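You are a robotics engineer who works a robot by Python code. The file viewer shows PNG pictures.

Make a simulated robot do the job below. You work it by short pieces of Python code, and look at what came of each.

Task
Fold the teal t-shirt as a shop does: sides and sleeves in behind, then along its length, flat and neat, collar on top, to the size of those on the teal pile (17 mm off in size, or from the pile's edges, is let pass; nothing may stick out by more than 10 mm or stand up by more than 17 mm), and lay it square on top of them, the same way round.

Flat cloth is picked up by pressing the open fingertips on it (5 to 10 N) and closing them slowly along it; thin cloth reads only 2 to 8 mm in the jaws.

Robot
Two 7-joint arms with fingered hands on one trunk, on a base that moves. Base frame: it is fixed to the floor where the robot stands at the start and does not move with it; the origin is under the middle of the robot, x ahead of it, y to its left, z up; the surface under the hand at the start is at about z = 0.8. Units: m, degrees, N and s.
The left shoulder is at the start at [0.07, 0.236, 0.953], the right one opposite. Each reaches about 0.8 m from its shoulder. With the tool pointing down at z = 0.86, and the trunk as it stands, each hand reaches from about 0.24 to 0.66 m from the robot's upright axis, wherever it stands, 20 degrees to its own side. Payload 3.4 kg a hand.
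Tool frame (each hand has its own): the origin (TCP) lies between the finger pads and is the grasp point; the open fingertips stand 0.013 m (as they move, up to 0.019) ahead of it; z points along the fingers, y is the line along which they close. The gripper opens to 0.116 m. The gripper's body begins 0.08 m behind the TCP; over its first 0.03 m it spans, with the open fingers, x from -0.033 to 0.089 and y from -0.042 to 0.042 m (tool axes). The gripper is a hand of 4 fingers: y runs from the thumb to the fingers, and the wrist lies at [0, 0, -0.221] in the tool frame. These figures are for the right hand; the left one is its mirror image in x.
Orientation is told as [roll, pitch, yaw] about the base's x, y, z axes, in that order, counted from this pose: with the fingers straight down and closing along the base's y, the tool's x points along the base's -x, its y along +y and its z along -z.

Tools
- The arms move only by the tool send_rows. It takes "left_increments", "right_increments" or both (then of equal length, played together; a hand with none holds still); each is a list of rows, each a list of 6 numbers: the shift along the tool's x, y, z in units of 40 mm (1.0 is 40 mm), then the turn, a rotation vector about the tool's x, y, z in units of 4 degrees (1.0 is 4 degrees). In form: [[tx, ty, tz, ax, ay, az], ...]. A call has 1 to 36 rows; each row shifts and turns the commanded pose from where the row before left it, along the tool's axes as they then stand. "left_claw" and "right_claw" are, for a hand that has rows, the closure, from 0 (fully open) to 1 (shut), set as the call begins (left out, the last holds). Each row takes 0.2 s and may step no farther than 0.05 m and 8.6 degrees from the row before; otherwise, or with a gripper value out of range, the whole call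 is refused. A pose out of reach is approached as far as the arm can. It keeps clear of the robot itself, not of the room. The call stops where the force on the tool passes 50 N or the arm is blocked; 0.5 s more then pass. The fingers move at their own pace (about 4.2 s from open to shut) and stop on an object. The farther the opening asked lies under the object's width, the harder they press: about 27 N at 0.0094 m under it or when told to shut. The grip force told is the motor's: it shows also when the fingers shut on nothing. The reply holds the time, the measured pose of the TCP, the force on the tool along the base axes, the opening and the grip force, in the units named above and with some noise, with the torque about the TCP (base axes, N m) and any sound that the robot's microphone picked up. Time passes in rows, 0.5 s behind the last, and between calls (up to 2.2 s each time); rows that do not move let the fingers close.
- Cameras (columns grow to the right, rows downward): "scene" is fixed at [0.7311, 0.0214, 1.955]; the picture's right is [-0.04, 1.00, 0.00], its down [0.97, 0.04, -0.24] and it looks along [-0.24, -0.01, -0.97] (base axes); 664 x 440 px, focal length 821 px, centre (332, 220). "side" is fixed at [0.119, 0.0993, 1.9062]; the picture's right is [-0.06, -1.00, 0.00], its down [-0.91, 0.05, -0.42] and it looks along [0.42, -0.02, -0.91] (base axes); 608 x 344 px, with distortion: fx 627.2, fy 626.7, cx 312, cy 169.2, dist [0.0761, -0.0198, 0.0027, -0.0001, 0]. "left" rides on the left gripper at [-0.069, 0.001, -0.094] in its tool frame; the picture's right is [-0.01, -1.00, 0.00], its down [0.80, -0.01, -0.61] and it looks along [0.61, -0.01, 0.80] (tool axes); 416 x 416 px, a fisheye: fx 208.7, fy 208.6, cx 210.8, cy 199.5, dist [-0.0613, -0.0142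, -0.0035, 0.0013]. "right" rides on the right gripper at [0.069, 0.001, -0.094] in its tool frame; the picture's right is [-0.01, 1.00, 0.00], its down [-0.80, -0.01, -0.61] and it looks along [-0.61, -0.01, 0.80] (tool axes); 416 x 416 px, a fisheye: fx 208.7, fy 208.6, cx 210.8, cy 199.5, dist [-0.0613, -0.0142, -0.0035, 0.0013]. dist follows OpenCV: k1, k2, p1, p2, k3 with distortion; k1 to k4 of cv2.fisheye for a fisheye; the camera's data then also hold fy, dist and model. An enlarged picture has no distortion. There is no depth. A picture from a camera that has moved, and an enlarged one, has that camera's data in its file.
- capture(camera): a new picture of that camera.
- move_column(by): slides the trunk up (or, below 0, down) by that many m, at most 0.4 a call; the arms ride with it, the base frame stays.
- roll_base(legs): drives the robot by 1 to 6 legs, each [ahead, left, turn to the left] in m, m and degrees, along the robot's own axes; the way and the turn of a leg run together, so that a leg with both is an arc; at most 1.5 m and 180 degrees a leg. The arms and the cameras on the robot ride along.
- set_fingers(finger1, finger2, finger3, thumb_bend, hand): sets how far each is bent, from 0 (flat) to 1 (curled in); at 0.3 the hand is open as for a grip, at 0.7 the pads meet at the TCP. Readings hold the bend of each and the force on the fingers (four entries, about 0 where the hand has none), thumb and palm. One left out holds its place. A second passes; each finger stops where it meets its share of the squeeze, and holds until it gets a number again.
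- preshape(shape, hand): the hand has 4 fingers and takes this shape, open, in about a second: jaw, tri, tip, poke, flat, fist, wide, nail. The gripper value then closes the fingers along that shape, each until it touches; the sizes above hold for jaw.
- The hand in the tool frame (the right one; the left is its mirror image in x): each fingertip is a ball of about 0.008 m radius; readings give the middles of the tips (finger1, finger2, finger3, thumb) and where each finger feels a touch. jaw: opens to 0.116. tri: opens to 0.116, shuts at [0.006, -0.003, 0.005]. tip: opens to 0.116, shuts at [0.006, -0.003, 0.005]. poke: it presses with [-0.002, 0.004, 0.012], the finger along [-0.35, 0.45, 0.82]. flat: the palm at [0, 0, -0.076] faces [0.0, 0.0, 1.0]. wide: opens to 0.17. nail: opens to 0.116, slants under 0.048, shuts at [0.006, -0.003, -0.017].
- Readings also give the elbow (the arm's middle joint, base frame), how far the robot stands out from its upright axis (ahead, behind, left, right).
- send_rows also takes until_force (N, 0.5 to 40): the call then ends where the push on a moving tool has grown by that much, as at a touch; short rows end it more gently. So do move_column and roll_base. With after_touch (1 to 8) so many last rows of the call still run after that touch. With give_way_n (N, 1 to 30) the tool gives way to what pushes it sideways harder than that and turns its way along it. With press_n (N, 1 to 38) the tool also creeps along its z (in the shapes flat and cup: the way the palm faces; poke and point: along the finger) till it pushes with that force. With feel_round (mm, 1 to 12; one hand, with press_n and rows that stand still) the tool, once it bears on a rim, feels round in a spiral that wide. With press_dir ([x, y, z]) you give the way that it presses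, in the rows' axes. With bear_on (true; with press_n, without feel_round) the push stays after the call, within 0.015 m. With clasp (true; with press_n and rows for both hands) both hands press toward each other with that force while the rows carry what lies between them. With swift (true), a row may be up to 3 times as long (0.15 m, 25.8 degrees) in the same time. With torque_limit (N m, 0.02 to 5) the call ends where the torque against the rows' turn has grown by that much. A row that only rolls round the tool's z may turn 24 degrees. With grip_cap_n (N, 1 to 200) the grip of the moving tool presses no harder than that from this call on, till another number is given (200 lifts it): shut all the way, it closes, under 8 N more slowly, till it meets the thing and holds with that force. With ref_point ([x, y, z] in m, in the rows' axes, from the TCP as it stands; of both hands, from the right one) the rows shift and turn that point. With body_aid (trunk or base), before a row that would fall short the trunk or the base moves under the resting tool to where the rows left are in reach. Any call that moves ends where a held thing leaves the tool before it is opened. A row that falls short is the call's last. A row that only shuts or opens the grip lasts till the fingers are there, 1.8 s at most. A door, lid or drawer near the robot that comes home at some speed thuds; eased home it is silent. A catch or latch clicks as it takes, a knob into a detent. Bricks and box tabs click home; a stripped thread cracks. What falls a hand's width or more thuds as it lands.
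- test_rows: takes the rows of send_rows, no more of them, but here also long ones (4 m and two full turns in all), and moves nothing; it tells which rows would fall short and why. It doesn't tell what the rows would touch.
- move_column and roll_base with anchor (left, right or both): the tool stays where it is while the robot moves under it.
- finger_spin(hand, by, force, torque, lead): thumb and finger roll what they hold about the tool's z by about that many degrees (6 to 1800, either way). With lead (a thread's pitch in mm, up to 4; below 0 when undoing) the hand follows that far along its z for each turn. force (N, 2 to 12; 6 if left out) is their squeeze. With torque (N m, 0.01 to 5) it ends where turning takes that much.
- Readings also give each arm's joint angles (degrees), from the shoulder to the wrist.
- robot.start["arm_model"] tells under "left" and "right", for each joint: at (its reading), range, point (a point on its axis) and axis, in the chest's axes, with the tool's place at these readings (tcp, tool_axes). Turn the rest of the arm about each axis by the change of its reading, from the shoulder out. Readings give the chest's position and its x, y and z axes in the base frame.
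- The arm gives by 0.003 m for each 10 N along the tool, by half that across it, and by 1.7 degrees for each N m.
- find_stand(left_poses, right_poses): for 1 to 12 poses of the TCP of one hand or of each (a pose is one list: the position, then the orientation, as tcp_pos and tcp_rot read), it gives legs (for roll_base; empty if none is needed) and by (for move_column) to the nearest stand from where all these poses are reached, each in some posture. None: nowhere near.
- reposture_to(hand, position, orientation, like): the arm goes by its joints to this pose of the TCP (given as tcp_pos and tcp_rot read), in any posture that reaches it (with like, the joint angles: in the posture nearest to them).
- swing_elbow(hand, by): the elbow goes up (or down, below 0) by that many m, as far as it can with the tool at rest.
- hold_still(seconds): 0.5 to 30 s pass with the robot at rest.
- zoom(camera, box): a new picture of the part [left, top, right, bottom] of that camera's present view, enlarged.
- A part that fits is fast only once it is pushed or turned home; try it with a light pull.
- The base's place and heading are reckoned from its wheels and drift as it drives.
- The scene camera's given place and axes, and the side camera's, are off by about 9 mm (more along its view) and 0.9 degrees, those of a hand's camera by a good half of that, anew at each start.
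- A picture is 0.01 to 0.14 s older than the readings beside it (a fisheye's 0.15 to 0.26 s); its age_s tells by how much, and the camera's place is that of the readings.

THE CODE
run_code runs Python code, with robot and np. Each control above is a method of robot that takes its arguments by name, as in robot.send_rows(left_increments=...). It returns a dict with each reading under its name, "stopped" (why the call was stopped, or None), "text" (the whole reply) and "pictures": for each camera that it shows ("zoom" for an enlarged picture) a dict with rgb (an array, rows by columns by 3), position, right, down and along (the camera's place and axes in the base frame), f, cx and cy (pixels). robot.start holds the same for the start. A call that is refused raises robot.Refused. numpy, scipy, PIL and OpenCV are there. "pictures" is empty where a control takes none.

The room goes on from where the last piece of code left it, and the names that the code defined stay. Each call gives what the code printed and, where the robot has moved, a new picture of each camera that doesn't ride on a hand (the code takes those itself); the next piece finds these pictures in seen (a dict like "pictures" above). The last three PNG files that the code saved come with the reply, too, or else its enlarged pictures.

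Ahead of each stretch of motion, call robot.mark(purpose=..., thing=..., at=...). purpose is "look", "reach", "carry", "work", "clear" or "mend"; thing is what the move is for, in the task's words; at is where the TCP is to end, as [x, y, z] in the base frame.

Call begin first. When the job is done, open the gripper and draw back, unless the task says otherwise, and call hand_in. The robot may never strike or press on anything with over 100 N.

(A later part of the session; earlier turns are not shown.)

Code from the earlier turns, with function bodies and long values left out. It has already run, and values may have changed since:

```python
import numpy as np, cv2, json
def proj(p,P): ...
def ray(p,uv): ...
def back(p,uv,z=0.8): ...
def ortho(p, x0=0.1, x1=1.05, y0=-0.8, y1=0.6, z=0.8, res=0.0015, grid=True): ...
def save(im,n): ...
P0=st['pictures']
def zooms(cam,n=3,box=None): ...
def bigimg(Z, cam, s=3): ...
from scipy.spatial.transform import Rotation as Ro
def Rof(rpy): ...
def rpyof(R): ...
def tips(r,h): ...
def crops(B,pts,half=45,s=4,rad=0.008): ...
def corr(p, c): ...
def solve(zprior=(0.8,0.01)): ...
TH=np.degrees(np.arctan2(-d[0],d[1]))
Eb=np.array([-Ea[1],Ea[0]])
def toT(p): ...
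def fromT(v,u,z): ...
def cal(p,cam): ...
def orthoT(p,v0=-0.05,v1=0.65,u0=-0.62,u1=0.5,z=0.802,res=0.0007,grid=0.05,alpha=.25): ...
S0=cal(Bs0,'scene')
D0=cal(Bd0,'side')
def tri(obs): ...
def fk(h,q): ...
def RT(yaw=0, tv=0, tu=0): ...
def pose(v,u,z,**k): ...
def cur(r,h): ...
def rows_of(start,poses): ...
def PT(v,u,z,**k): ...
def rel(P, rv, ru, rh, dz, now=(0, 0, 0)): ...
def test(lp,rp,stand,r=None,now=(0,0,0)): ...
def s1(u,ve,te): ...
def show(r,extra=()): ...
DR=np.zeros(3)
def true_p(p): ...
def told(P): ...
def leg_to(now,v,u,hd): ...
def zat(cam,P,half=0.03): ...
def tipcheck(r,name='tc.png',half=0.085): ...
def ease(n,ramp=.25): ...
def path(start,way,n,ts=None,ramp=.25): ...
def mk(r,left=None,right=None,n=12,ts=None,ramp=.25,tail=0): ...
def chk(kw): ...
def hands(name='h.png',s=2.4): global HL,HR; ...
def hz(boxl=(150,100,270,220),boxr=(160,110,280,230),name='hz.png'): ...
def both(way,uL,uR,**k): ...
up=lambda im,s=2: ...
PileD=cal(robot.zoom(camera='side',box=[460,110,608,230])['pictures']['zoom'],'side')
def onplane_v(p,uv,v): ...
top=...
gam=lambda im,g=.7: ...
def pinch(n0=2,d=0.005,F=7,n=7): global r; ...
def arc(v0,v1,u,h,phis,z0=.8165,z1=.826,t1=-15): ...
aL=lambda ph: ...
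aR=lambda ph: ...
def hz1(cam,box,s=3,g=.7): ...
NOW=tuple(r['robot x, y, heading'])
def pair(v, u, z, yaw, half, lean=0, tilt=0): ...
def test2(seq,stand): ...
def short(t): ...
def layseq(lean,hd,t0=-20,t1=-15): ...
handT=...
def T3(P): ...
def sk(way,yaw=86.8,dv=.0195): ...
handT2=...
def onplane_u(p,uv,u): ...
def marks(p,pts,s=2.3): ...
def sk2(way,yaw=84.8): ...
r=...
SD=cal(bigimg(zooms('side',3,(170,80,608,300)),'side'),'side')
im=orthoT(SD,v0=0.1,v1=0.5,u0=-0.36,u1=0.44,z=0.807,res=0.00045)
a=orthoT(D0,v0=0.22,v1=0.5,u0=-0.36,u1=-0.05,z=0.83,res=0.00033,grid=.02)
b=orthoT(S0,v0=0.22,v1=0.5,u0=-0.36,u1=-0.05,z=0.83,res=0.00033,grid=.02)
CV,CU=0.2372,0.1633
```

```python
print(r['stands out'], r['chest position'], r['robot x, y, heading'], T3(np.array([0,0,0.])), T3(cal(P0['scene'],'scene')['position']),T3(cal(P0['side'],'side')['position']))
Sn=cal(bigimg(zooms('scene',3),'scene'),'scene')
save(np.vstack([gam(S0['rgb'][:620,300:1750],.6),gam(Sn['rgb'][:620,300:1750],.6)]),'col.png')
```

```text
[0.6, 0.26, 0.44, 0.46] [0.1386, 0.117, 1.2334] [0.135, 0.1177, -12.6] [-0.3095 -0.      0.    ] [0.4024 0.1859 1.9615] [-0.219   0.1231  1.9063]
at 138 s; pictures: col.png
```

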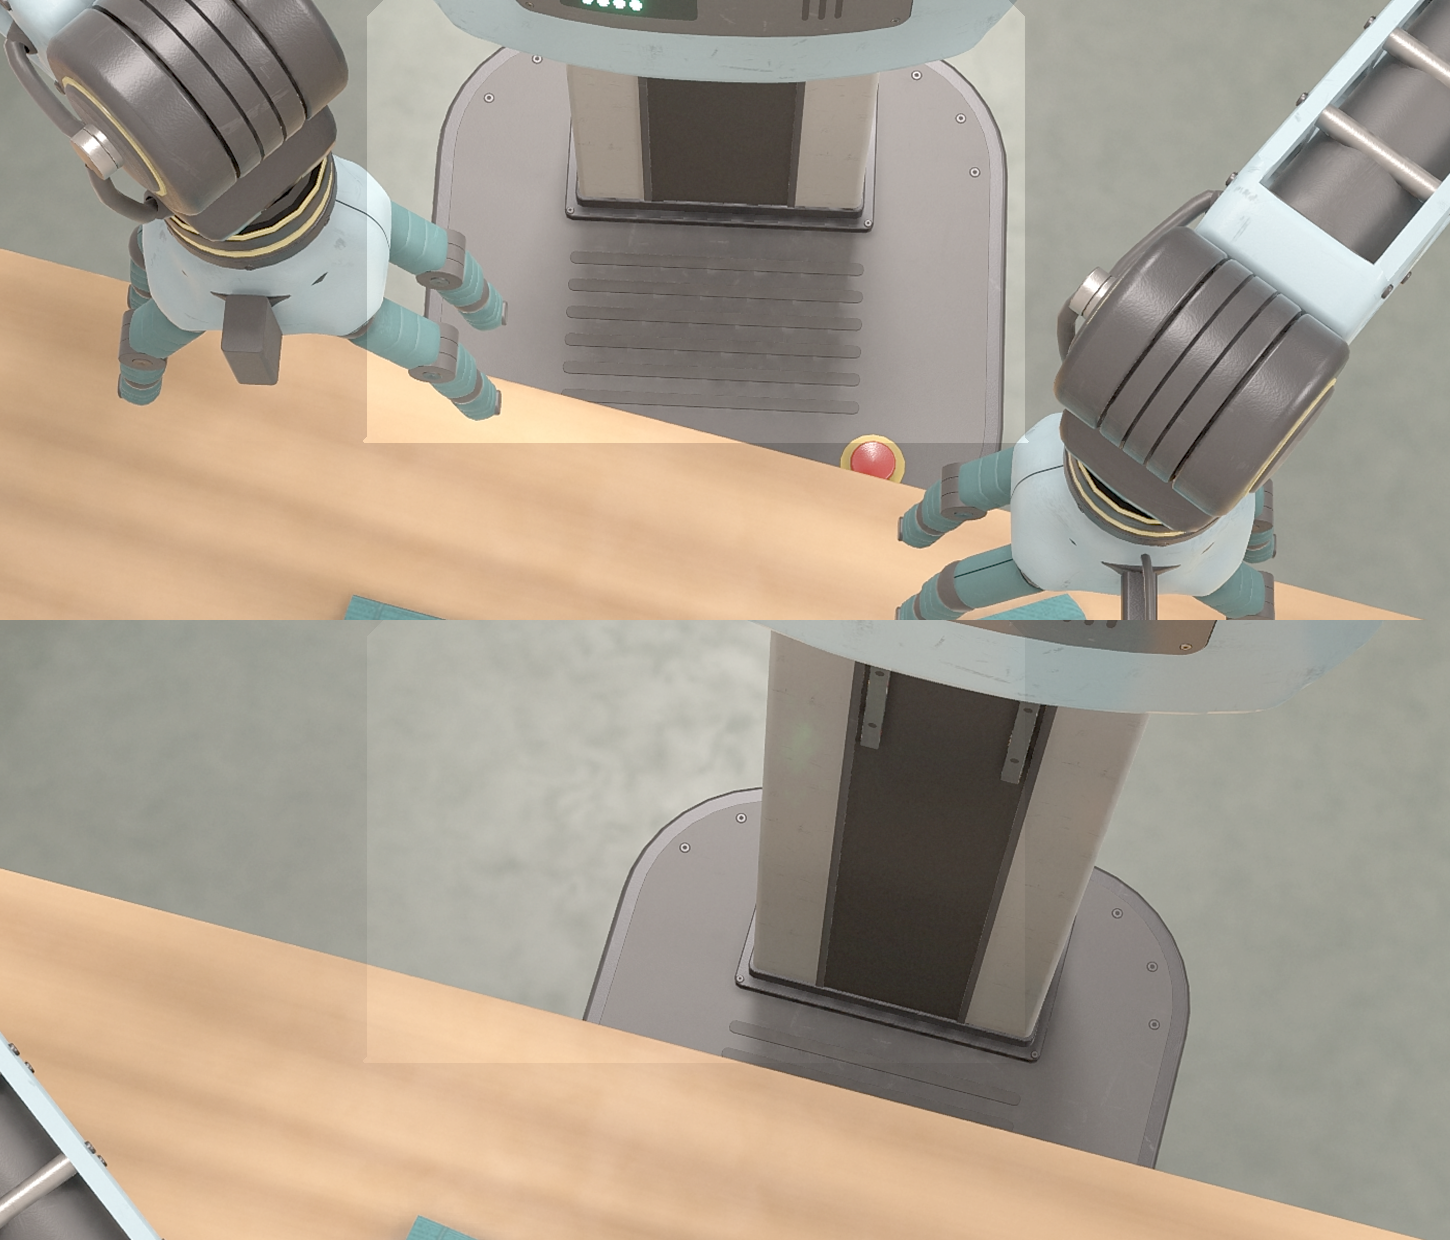

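```python
def inrobot(p,now):
    q=dict(p); Rz=Ro.from_euler('z',-now[2],degrees=True).as_matrix()
    q['position']=Rz@(p['position']-np.array([now[0],now[1],0]))
    for k in('right','down','along'): q[k]=Rz@p[k]
    return q
Sr=inrobot(Sn,NOW)
for a,b in [((570,211),(740,979)),((868,223),(1035,1055))]:
    print(tri([(S0,(a[0]+300,a[1])),(Sr,(b[0]+300,b[1]-620))]))
# front of the trunk's lower edge
for z in(.9,1.0,1.05,1.1): print(z,back(Sr,[(1330,70)],z), back(S0,[(1020,80)],z-.28))
def chain(items):
    kw={h+'_increments':rows_of(cur(r,h),[rel(p[i],*st,now=NOW) for p,st in items]) for i,h in enumerate(('left','right'))}
    t=robot.test_rows(**kw)['text']; return ' | '.join(l for l in t.split('\n') if 'fingertips' not in l)
A=(-.135,-.05,32,0)
for B in [(-.135,-.05,-20,0),(-.135,-.05,-22,0),(-.135,-.05,-25,0),(-.135,-.07,-22,0)]:
    it=[(p,A) for p in [pair(.27,.2,.92,145,.12),pair(CV,CU,.87,173,.065),pair(CV,CU,.812,173,.065),pair(CV,CU,1.07,173,.065),pair(CV+.02,CU-.0,1.08,130,.065),pair(CV+.05,CU-.02,1.08,90,.065)]]
    it+=[(p,B) for p in [pair(.358,-.33,1.06,0,.065,0,-10),pair(.358,-.335,1.01,0,.065,0,-10),pair(.358,-.27,1.0,0,.065,0,-20),pair(.358,-.2,.945,0,.065,0,-20),pair(.358,-.11,.86,0,.065,0,-20),pair(.358,-.1,.92,0,.065,0,-10)]]
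    print(B,chain(it))
```

```text
[-0.04749729 -0.11026775  0.25587052]
[-0.04108042  0.11273394  0.27078708]
0.9 [[0.02235654 0.04144262 0.9       ]] [[0.03059026 0.00226735 0.62      ]]
1.0 [[0.07739868 0.04118914 1.        ]] [[0.08313458 0.00382714 0.72      ]]
1.05 [[0.10491974 0.04106241 1.05      ]] [[0.10940674 0.00460704 0.77      ]]
1.1 [[0.13244081 0.04093567 1.1       ]] [[0.1356789  0.00538693 0.82      ]]
(-0.135, -0.05, -20, 0) left hand would fall short: row 7, 8 (row 7: the arm is stretched; short by 0.029 m and 8.0 degrees; another posture of the arm reaches the last pose; with body_aid the robot looks for a place from which the rows are in reach)
(-0.135, -0.05, -22, 0) left hand would fall short: row 7, 8 (row 7: the arm is stretched; short by 0.018 m and 5.0 degrees; another posture of the arm reaches the last pose; with body_aid the robot looks for a place from which the rows are in reach) | right hand would fall short: row 11 (row 11: the arm would meet the robot's body; short by 0.009 m and 0.0 degrees; another posture of the arm reaches the last pose; with body_aid the robot looks for a place from which the rows are in reach)
(-0.135, -0.05, -25, 0) left hand would fall short: row 8 (row 8: the arm is stretched; short by 0.034 m and 0.0 degrees; another posture of the arm reaches the last pose; with body_aid the robot looks for a place from which the rows are in reach) | right hand would fall short: row 11, 12 (row 11: the arm would meet the robot's body; short by 0.035 m and 0.0 degrees; another posture of the arm reaches the last pose; with body_aid the robot looks for a place from which the rows are in reach)
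(-0.135, -0.07, -22, 0) left hand would fall short: row 8 (row 8: the arm is stretched; short by 0.009 m and 0.0 degrees; another posture of the arm reaches the last pose; with body_aid the robot looks for a place from which the rows are in reach) | right hand would fall short: row 11, 12 (row 11: the arm would meet the robot's body; short by 0.031 m and 0.0 degrees; another posture of the arm reaches the last pose; with body_aid the robot looks for a place from which the rows are in reach)
at 138 s; pictures: scene, side
```

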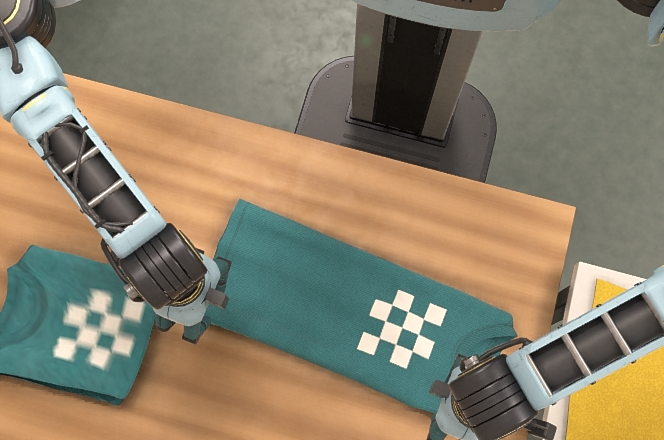

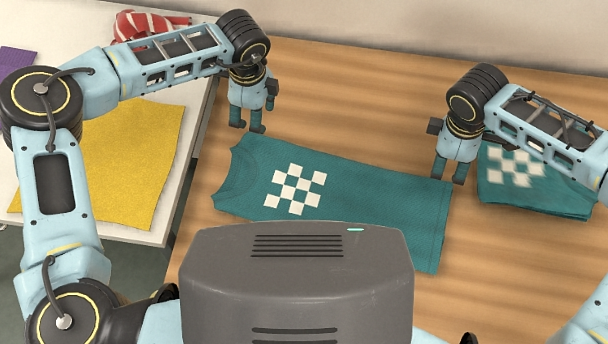

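```python
def chain(items):
    kw={h+'_increments':rows_of(cur(r,h),[rel(p[i],*st,now=NOW) for p,st in items]) for i,h in enumerate(('left','right'))}
    return short(robot.test_rows(**kw)['text'])
def lay(t0=-20,t1=-20,lean=0,vv=.358): return [pair(vv,-.335,1.06,0,.065,lean,t0),pair(vv,-.335,1.005,0,.065,lean,t0),pair(vv,-.27,1.0,0,.065,lean,t0),pair(vv,-.2,.945,0,.065,lean,t0),pair(vv,-.11,.86,0,.065,lean,t1),pair(vv,-.1,.92,0,.065,lean,t1/2)]
pre=[(p,A) for p in [pair(CV,CU,1.07,173,.065),pair(CV+.05,CU-.02,1.08,90,.065)]]
for v in(-.135,-.11,-.085):
  for u in(-.02,-.05,-.08):
    for hd in(-14,-18,-22):
        B=(v,u,hd,0); print(B,chain(pre+[(p,B) for p in lay()]))
```

```text
(-0.135, -0.02, -14, 0) l r3 joint 2 at its end (1 is at  0.063
(-0.135, -0.02, -18, 0) l r3 joint 2 at its end (1 is at  0.04
(-0.135, -0.02, -22, 0) l r3 the arm is stretched 0.017
(-0.135, -0.05, -14, 0) l r3 joint 2 at its end (1 is at  0.034
(-0.135, -0.05, -18, 0) l r3 the arm is stretched 0.011
(-0.135, -0.05, -22, 0) r r7 the arm would meet the robot 0.009
(-0.135, -0.08, -14, 0) l r3 the arm is stretched 0.007
(-0.135, -0.08, -18, 0) r r7 the arm would meet the robot 0.01
(-0.135, -0.08, -22, 0) r r7 the arm would meet the robot 0.043
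(-0.11, -0.02, -14, 0) l r3 joint 2 at its end (1 is at  0.043
(-0.11, -0.02, -18, 0) l r3 the arm is stretched 0.019
(-0.11, -0.02, -22, 0) OK
(-0.11, -0.05, -14, 0) l r3 joint 2 at its end (1 is at  0.01
(-0.11, -0.05, -18, 0) OK
(-0.11, -0.05, -22, 0) OK
(-0.11, -0.08, -14, 0) OK
(-0.11, -0.08, -18, 0) OK
(-0.11, -0.08, -22, 0) r r7 the arm would meet the robot 0.023
(-0.085, -0.02, -14, 0) l r3 joint 2 at its end (1 is at  0.023
(-0.085, -0.02, -18, 0) OK
(-0.085, -0.02, -22, 0) OK
(-0.085, -0.05, -14, 0) OK
(-0.085, -0.05, -18, 0) OK
(-0.085, -0.05, -22, 0) OK
(-0.085, -0.08, -14, 0) OK
(-0.085, -0.08, -18, 0) OK
(-0.085, -0.08, -22, 0) r r7 the arm would meet the robot 0.006
at 138 s; pictures: scene, side
```

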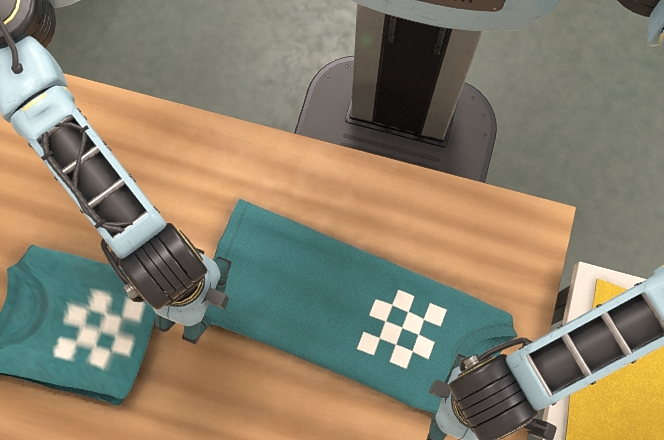

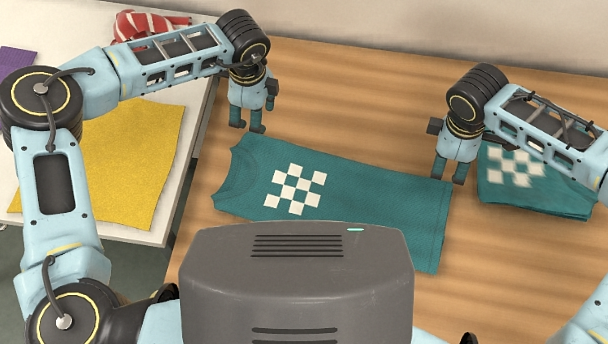

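```python
leg=leg_to(NOW,-.135,-.05,32); print(leg)
robot.mark(purpose='reach',thing='teal t-shirt',at=[float(x) for x in fromT(CV,CU,.82)])
r=show(robot.roll_base(legs=[leg])); NOW=tuple(r['robot x, y, heading']); print(NOW,T3(np.r_[NOW[:2],0]),NOW[2]-TH)
K=tipcheck(r)
```

```text
[0.012442379015611878, -0.20890968295941761, 31.77406083359721]
t 139.7 stopped: None
  left T [0.2184 0.3942] z 0.9202 rot [-0.4, 0.1, 103.3] F [0.7, -0.1, 0.8] w 0.0303 g 0.0
  right T [0.3728 0.0769] z 0.9197 rot [-0.1, 0.1, 103.7] F [-0.3, -0.1, 0.1] w 0.0311 g 0.0
(0.162, -0.0829, 20.0) [-0.1332 -0.0449  0.    ] 32.82593916640279
at 140 s; pictures: scene, side, tc.png
```

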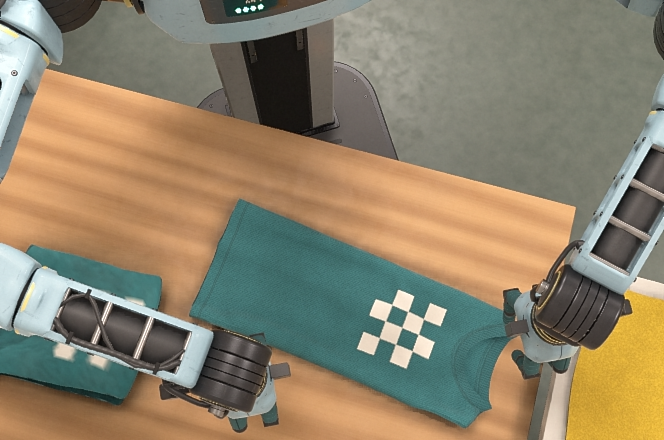

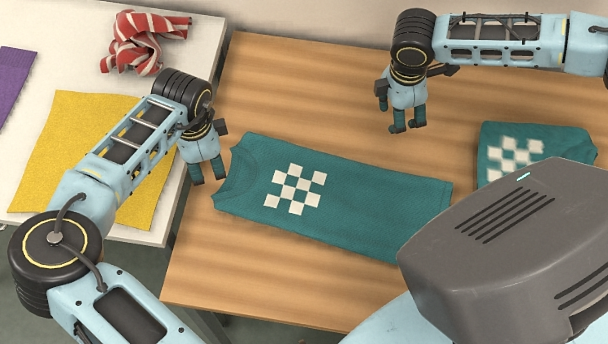

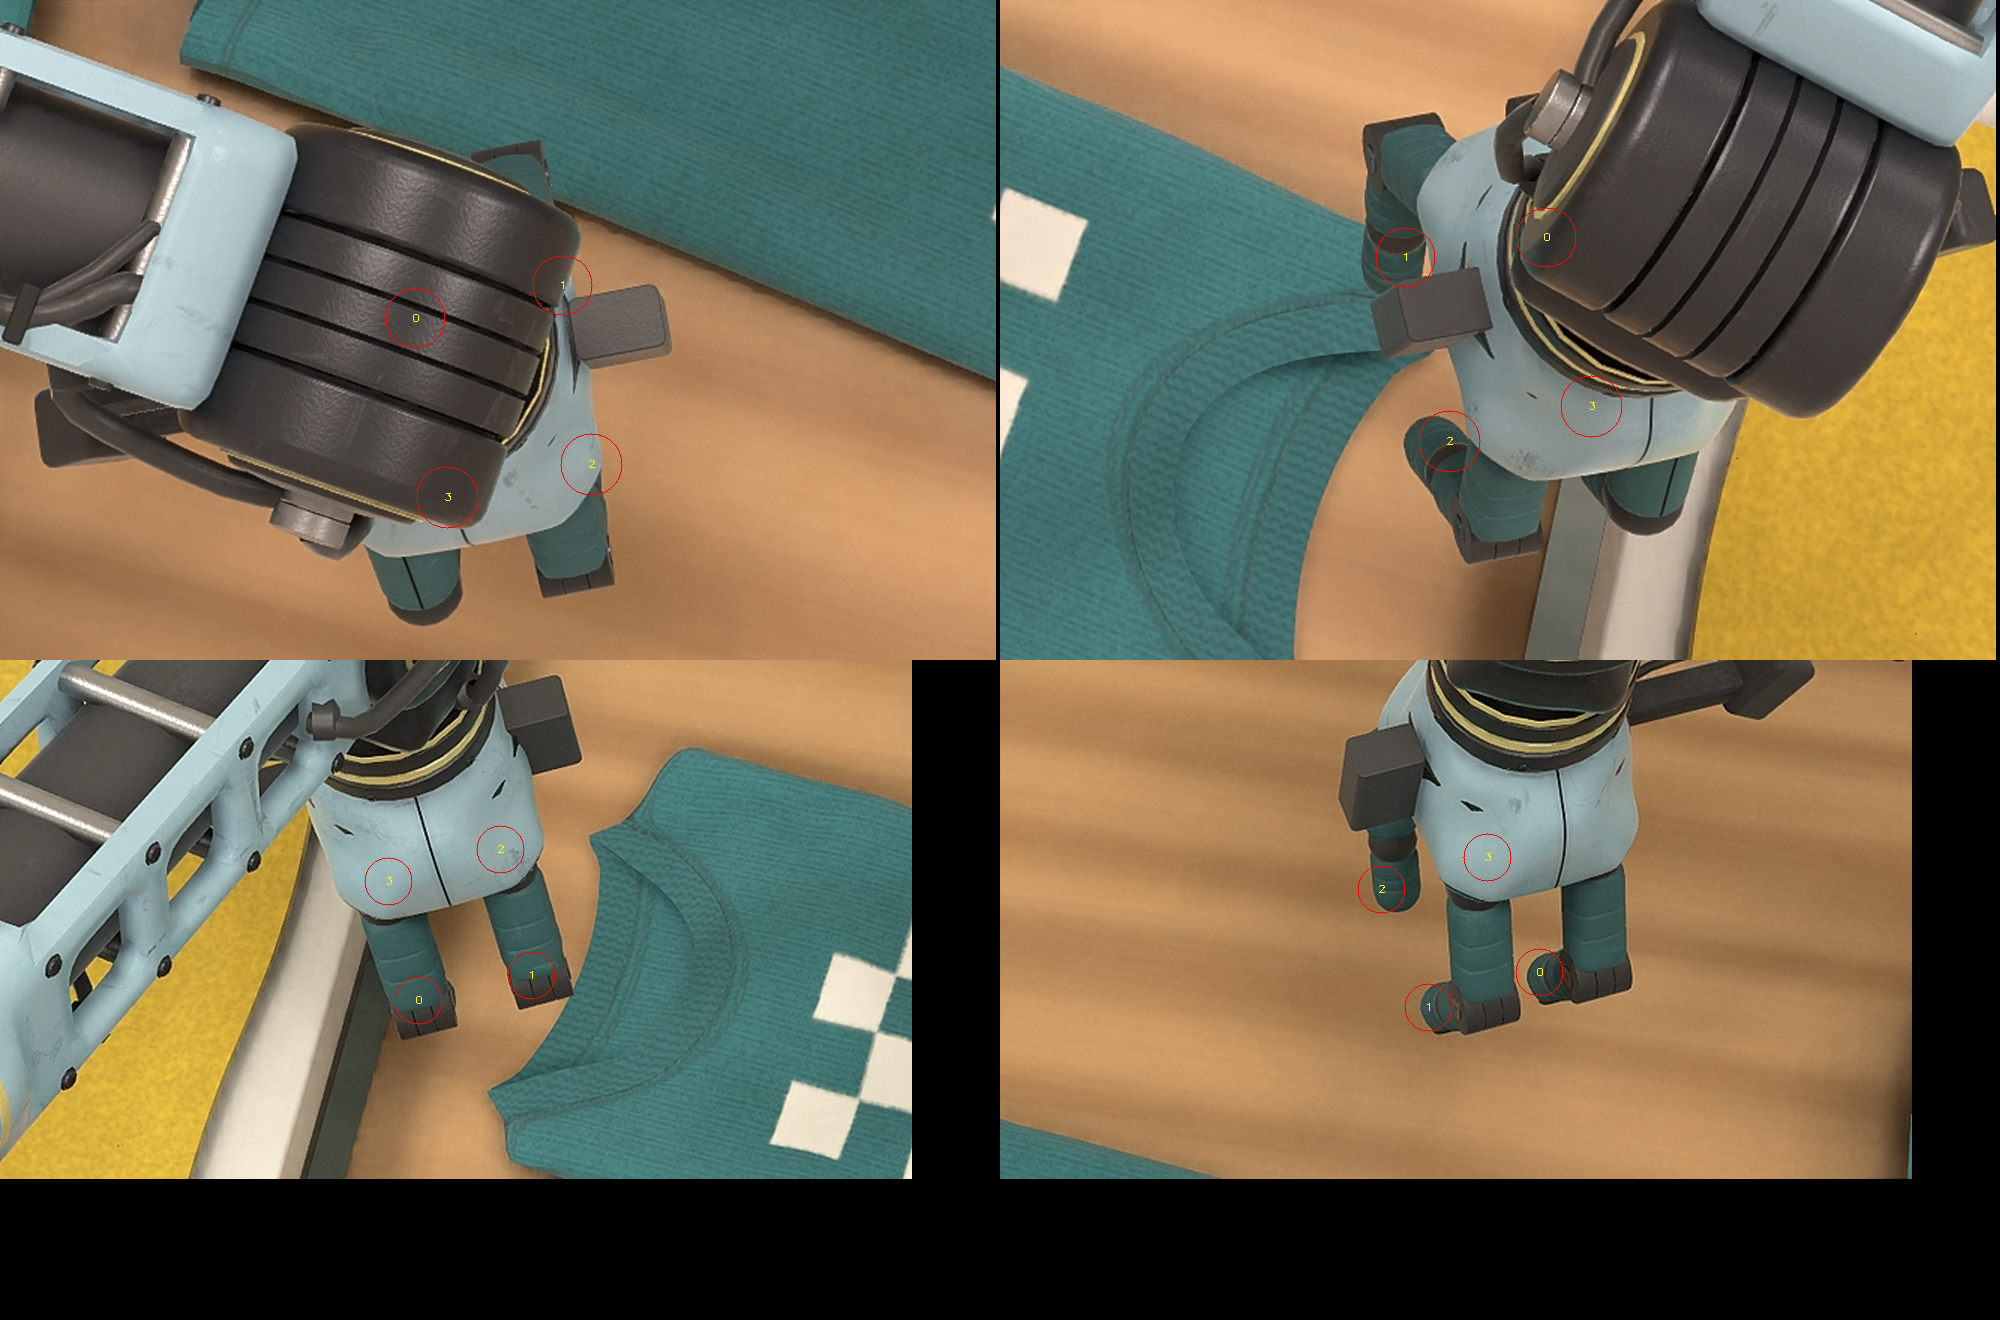

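```python
DR=np.array([*(-0.0043*Eb),0.])
top('top.png',z=.807,box=(150,100,600,440)); Strip=TS
ref=gam(orthoT(TS,z=.807,res=.00022,grid=.02,v0=.25-.11,v1=.25+.11,u0=.29-.12,u1=.29+.12))[:999,:1089]
a=handT2('left',(.25,.29),hv=.11,hu=.12,z=.807,box=(60,100,360,400))
save(np.hstack([ref,a]),'ht.png')
ref=gam(orthoT(TS,z=.807,res=.00022,grid=.02,v0=.25-.11,v1=.25+.11,u0=.02-.09,u1=.02+.09))[:999,:817]
a=handT2('right',(.25,.02),hv=.11,hu=.09,z=.807,box=(140,40,416,330))
save(np.hstack([ref,a[:999]]),'ht2.png')
```

```text
at 140 s; pictures: top.png, ht2.png
```

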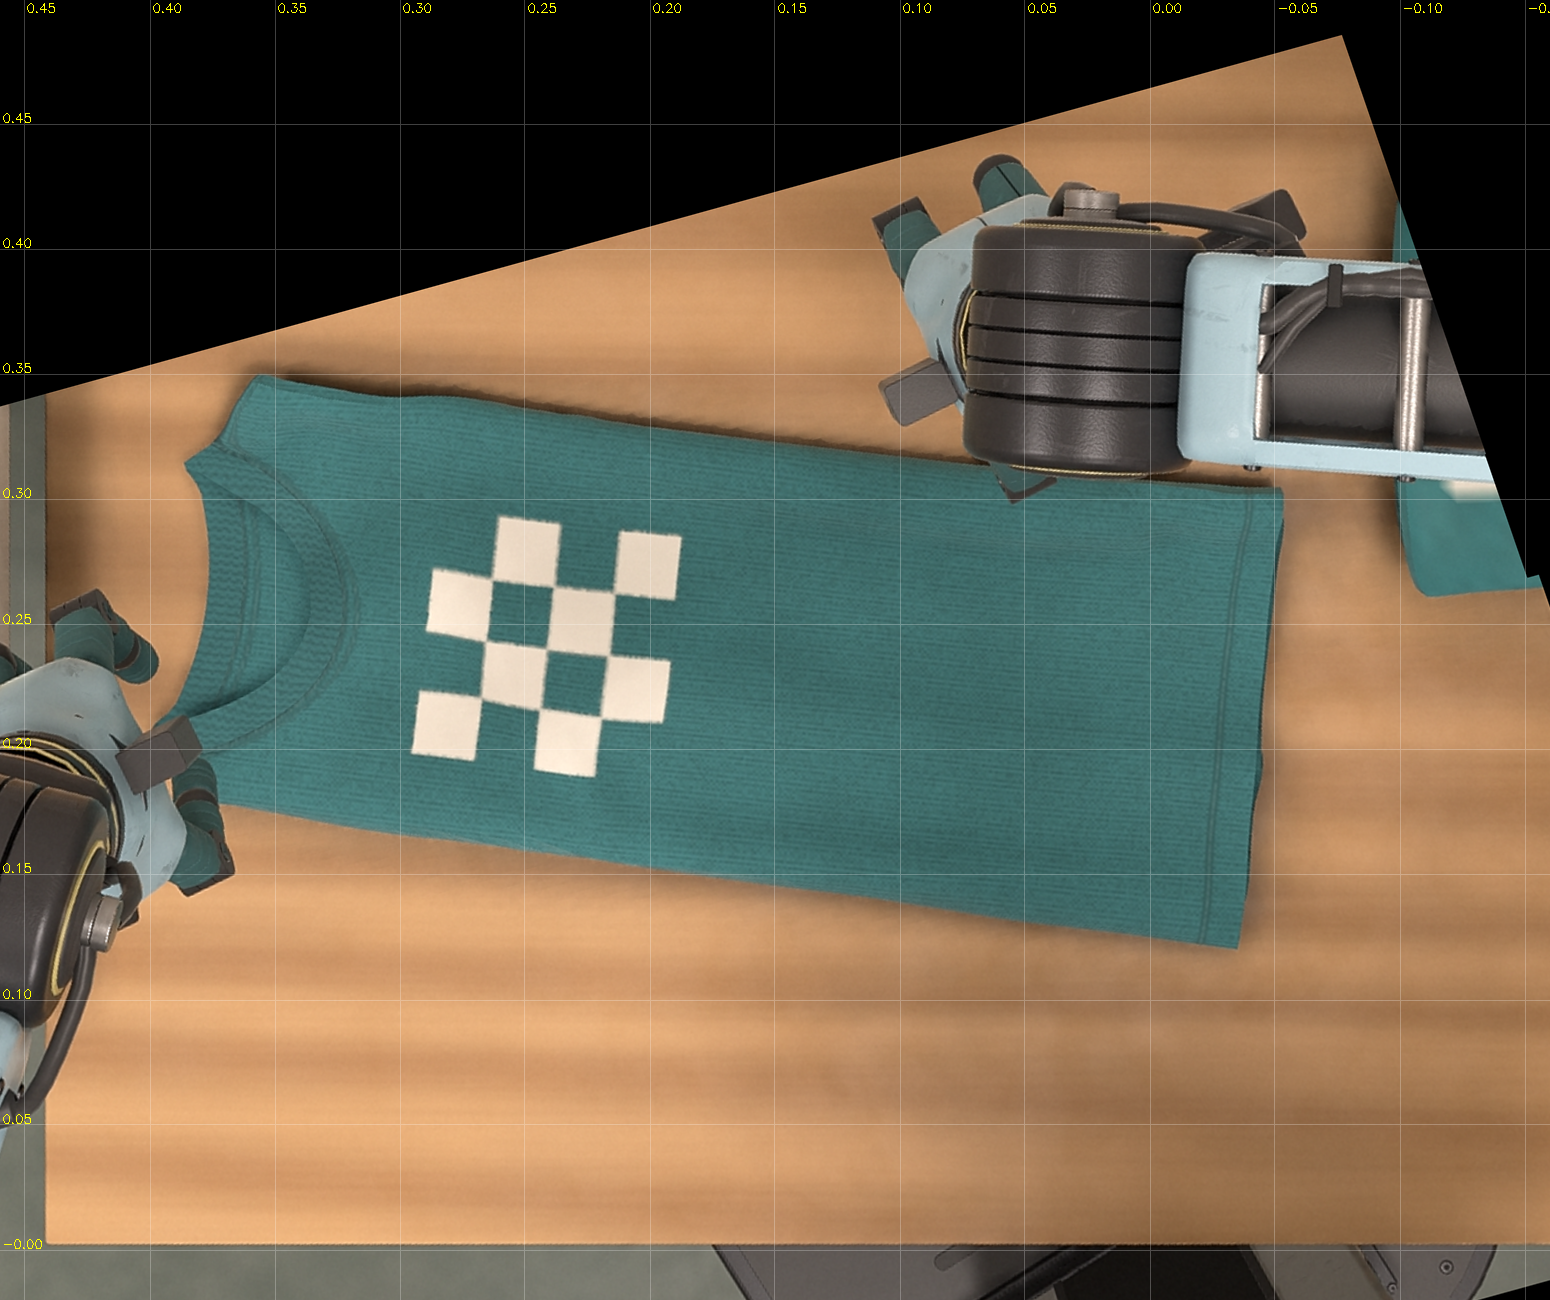

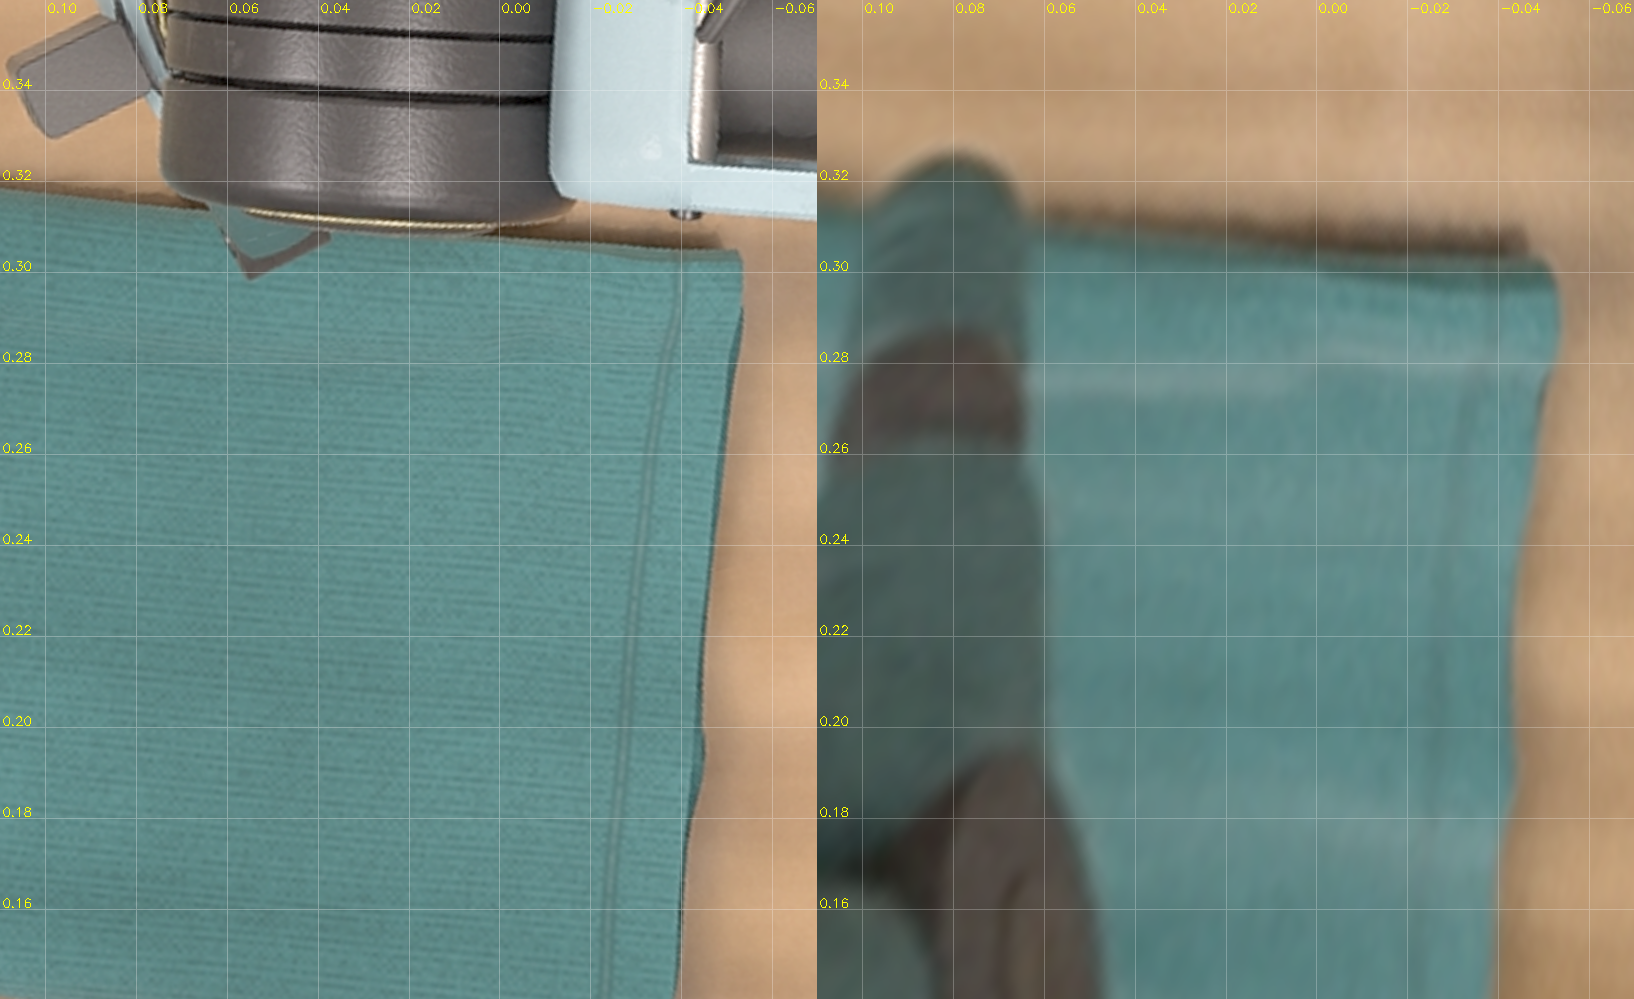

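```python
W=[pair(.27,.195,.905,148,.105),pair(CV+.002,CU+.002,.868,170,.068),pair(CV,CU,.838,173,.065)]
kw=mk(r,[w[0] for w in W],[w[1] for w in W],n=16,ts=[0,.47,.84,1])
if chk(kw):
    robot.mark(purpose='reach',thing='teal t-shirt',at=[float(x) for x in W[-1][0][0]])
    r=show(robot.send_rows(left_claw=.655,right_claw=.655,**kw),['elbow'])
hands()
save(np.hstack([handT('left',(.175,.172),z=.807,half=.055),handT('right',(.3,.156),z=.807,half=.055)]),'ht.png')
```

```text
left_increments 16 max step 0.02522442029910862 deg 5.482727919657729
right_increments 16 max step 0.017573611152990238 deg 5.472659493059583
every row is in reach
t 143.4 stopped: None
  left T [0.1729 0.1706] z 0.8384 rot [-0.2, 0.1, 160.2] F [0.0, 0.1, 1.2] w 0.0396 g 0.0 ('elbow', [0.38, 0.302, 1.2])
  right T [0.3027 0.155 ] z 0.838 rot [-0.2, -0.2, 160.2] F [0.2, -0.7, 0.0] w 0.04 g 0.0 ('elbow', [0.573, -0.261, 1.17])
at 143 s; pictures: scene, side, h.png, ht.png
```

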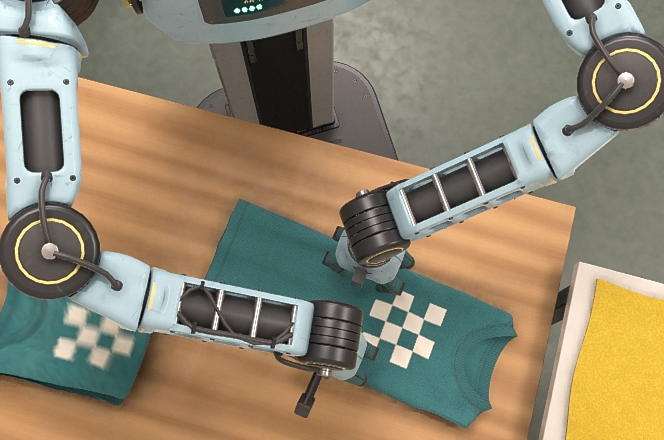

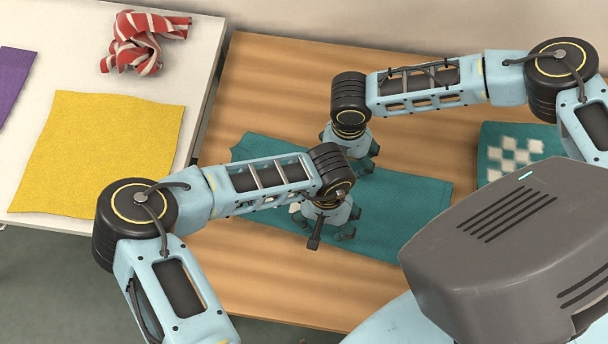

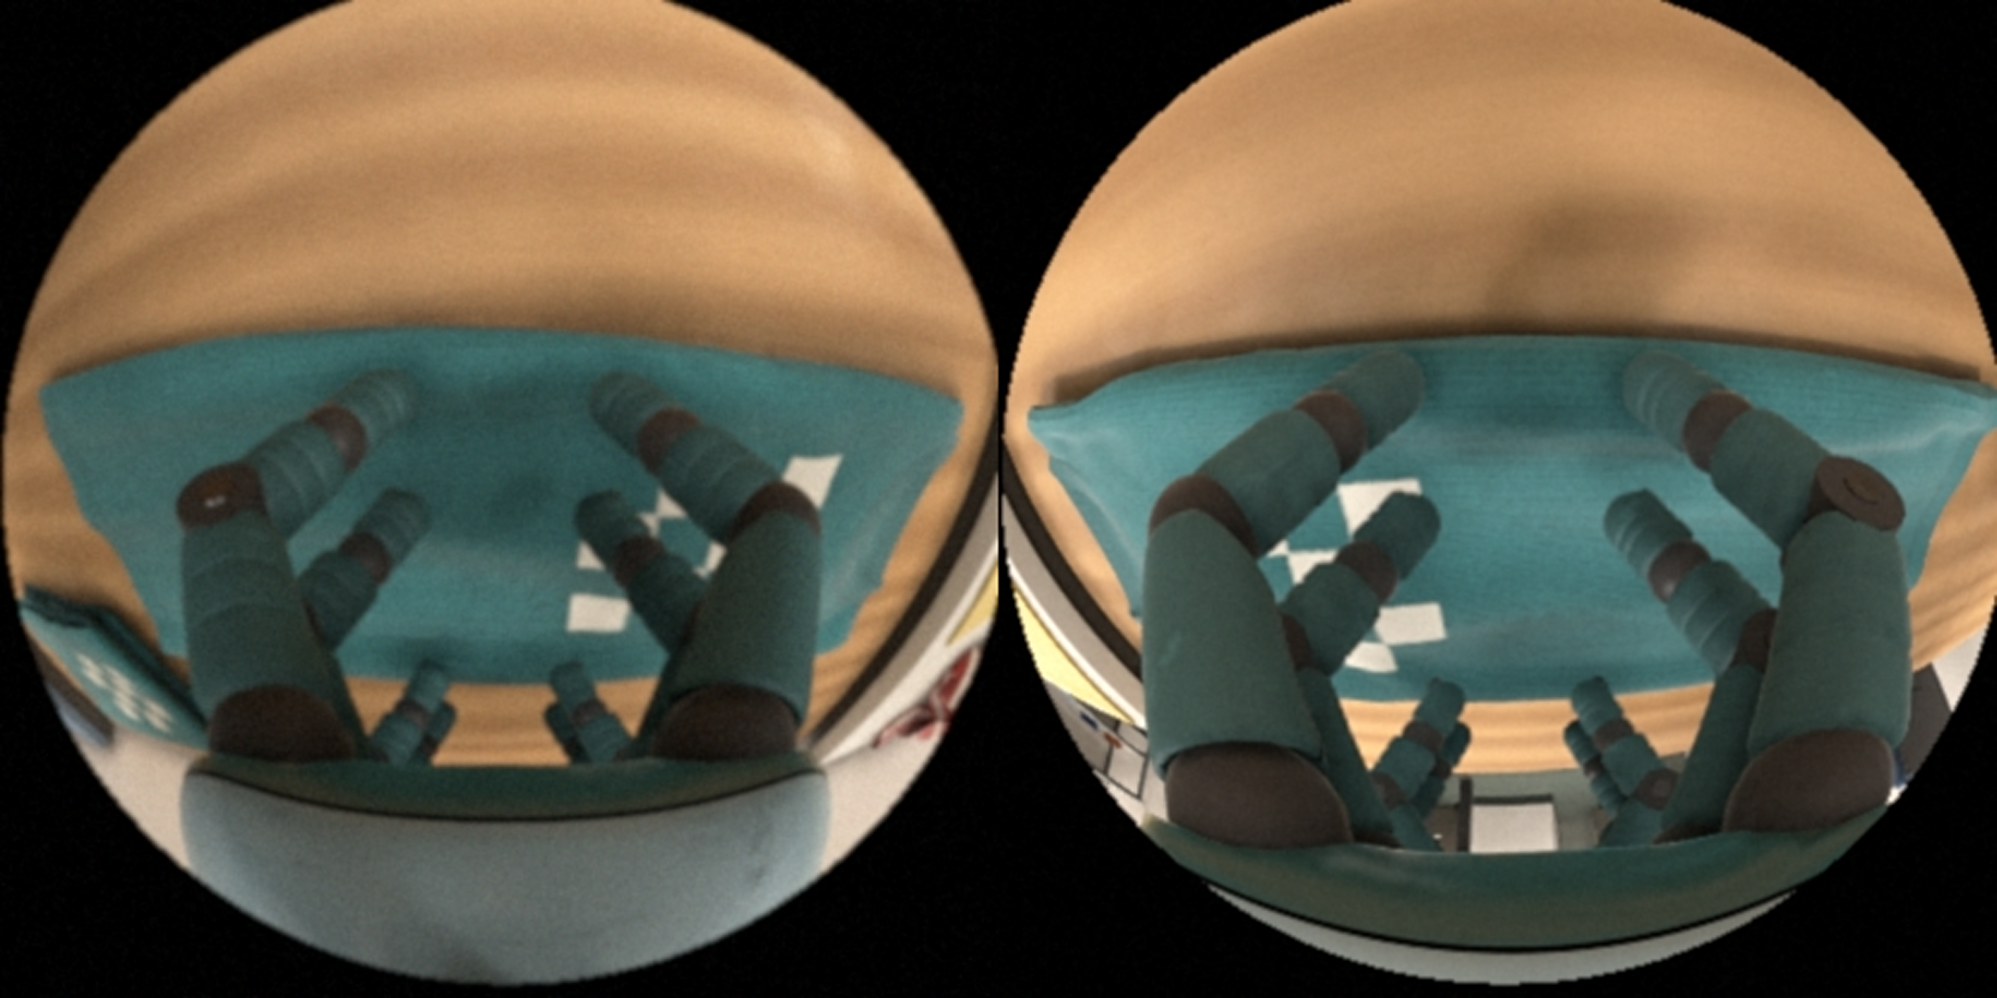

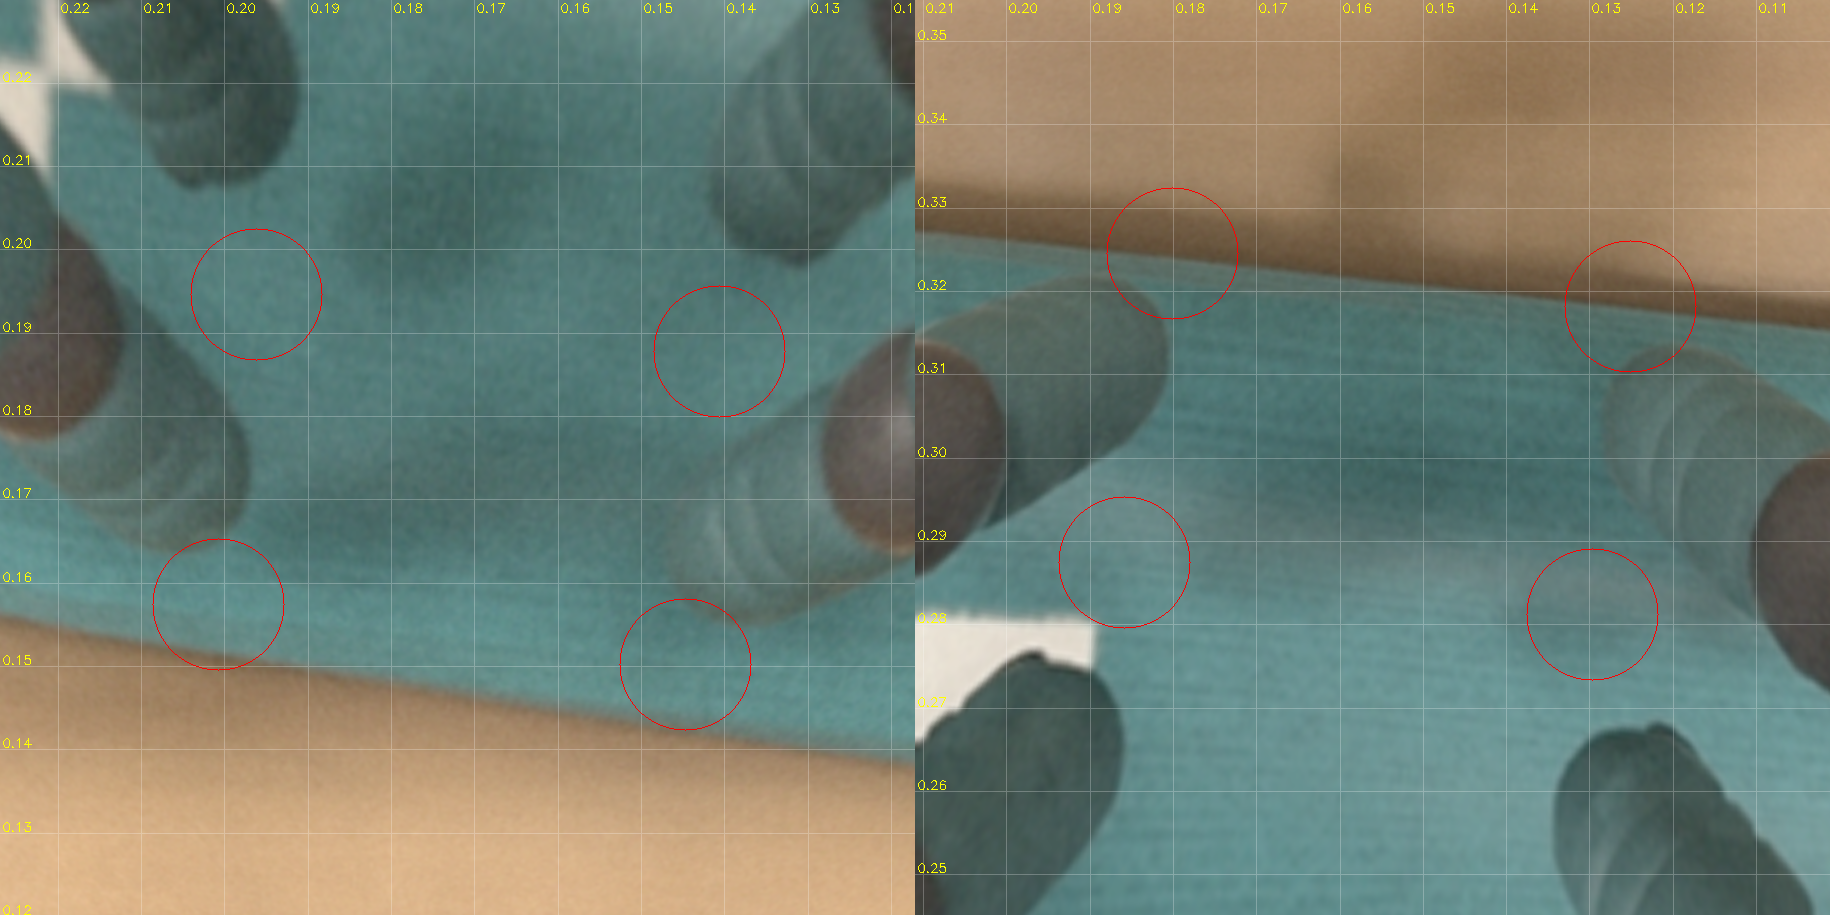

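```python
W=[pair(CV-.001,CU+.0003,.8255,173,.0625)]
kw=mk(r,[w[0] for w in W],[w[1] for w in W],n=3)
if chk(kw):
    robot.mark(purpose='reach',thing='teal t-shirt',at=[float(x) for x in W[-1][0][0]])
    r=show(robot.send_rows(**kw))
    robot.mark(purpose='work',thing='teal t-shirt',at=[float(x) for x in pair(CV-.001,CU,.817,173,.0625)[0][0]])
    pinch(n0=2,d=.006,F=7,n=7)
hands()
top('top.png',z=.807)
```

```text
left_increments 3 max step 0.00520630684637071 deg 0.09029132607201559
right_increments 3 max step 0.0053353254694156315 deg 0.1139028178983811
every row is in reach
t 144.5 stopped: None
  left T [0.1746 0.1704] z 0.8252 rot [0.1, -0.4, 160.1] F [0.2, 0.1, 1.1] w 0.0396 g 0.1
  right T [0.2982 0.1556] z 0.8251 rot [0.1, 0.3, 160.2] F [-0.1, -0.1, 0.7] w 0.04 g 0.1
t 146.1 stopped: None
  left T [0.1746 0.1706] z 0.8178 rot [0.0, -0.3, 160.1] F [0.8, 0.2, 4.2] w 0.0396 g 0.1
  right T [0.2984 0.1561] z 0.8174 rot [0.0, 0.2, 160.2] F [0.0, -0.7, 4.8] w 0.0403 g 0.1
t 149.5 stopped: None
  left T [0.1744 0.1701] z 0.818 rot [0.1, -0.1, 160.1] F [1.3, -0.3, 7.2] w 0.0 g 27.2 ('fingertips', [[-0.0196, 0.0102, 0.0049], [0.0191, 0.0097, 0.0052], [0.0187, -0.0085, 0.0039], [-0.0174, -0.0074, 0.0049]])
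  right T [0.2976 0.1559] z 0.8168 rot [0.1, 0.4, 160.2] F [-1.5, -1.7, 7.0] w 0.0026 g 27.1 ('fingertips', [[0.0189, 0.0099, 0.0049], [-0.0187, 0.0064, 0.0016], [-0.0193, -0.0097, 0.0014], [0.0189, -0.0058, 0.0048]])
at 150 s; pictures: scene, side, h.png, top.png
```

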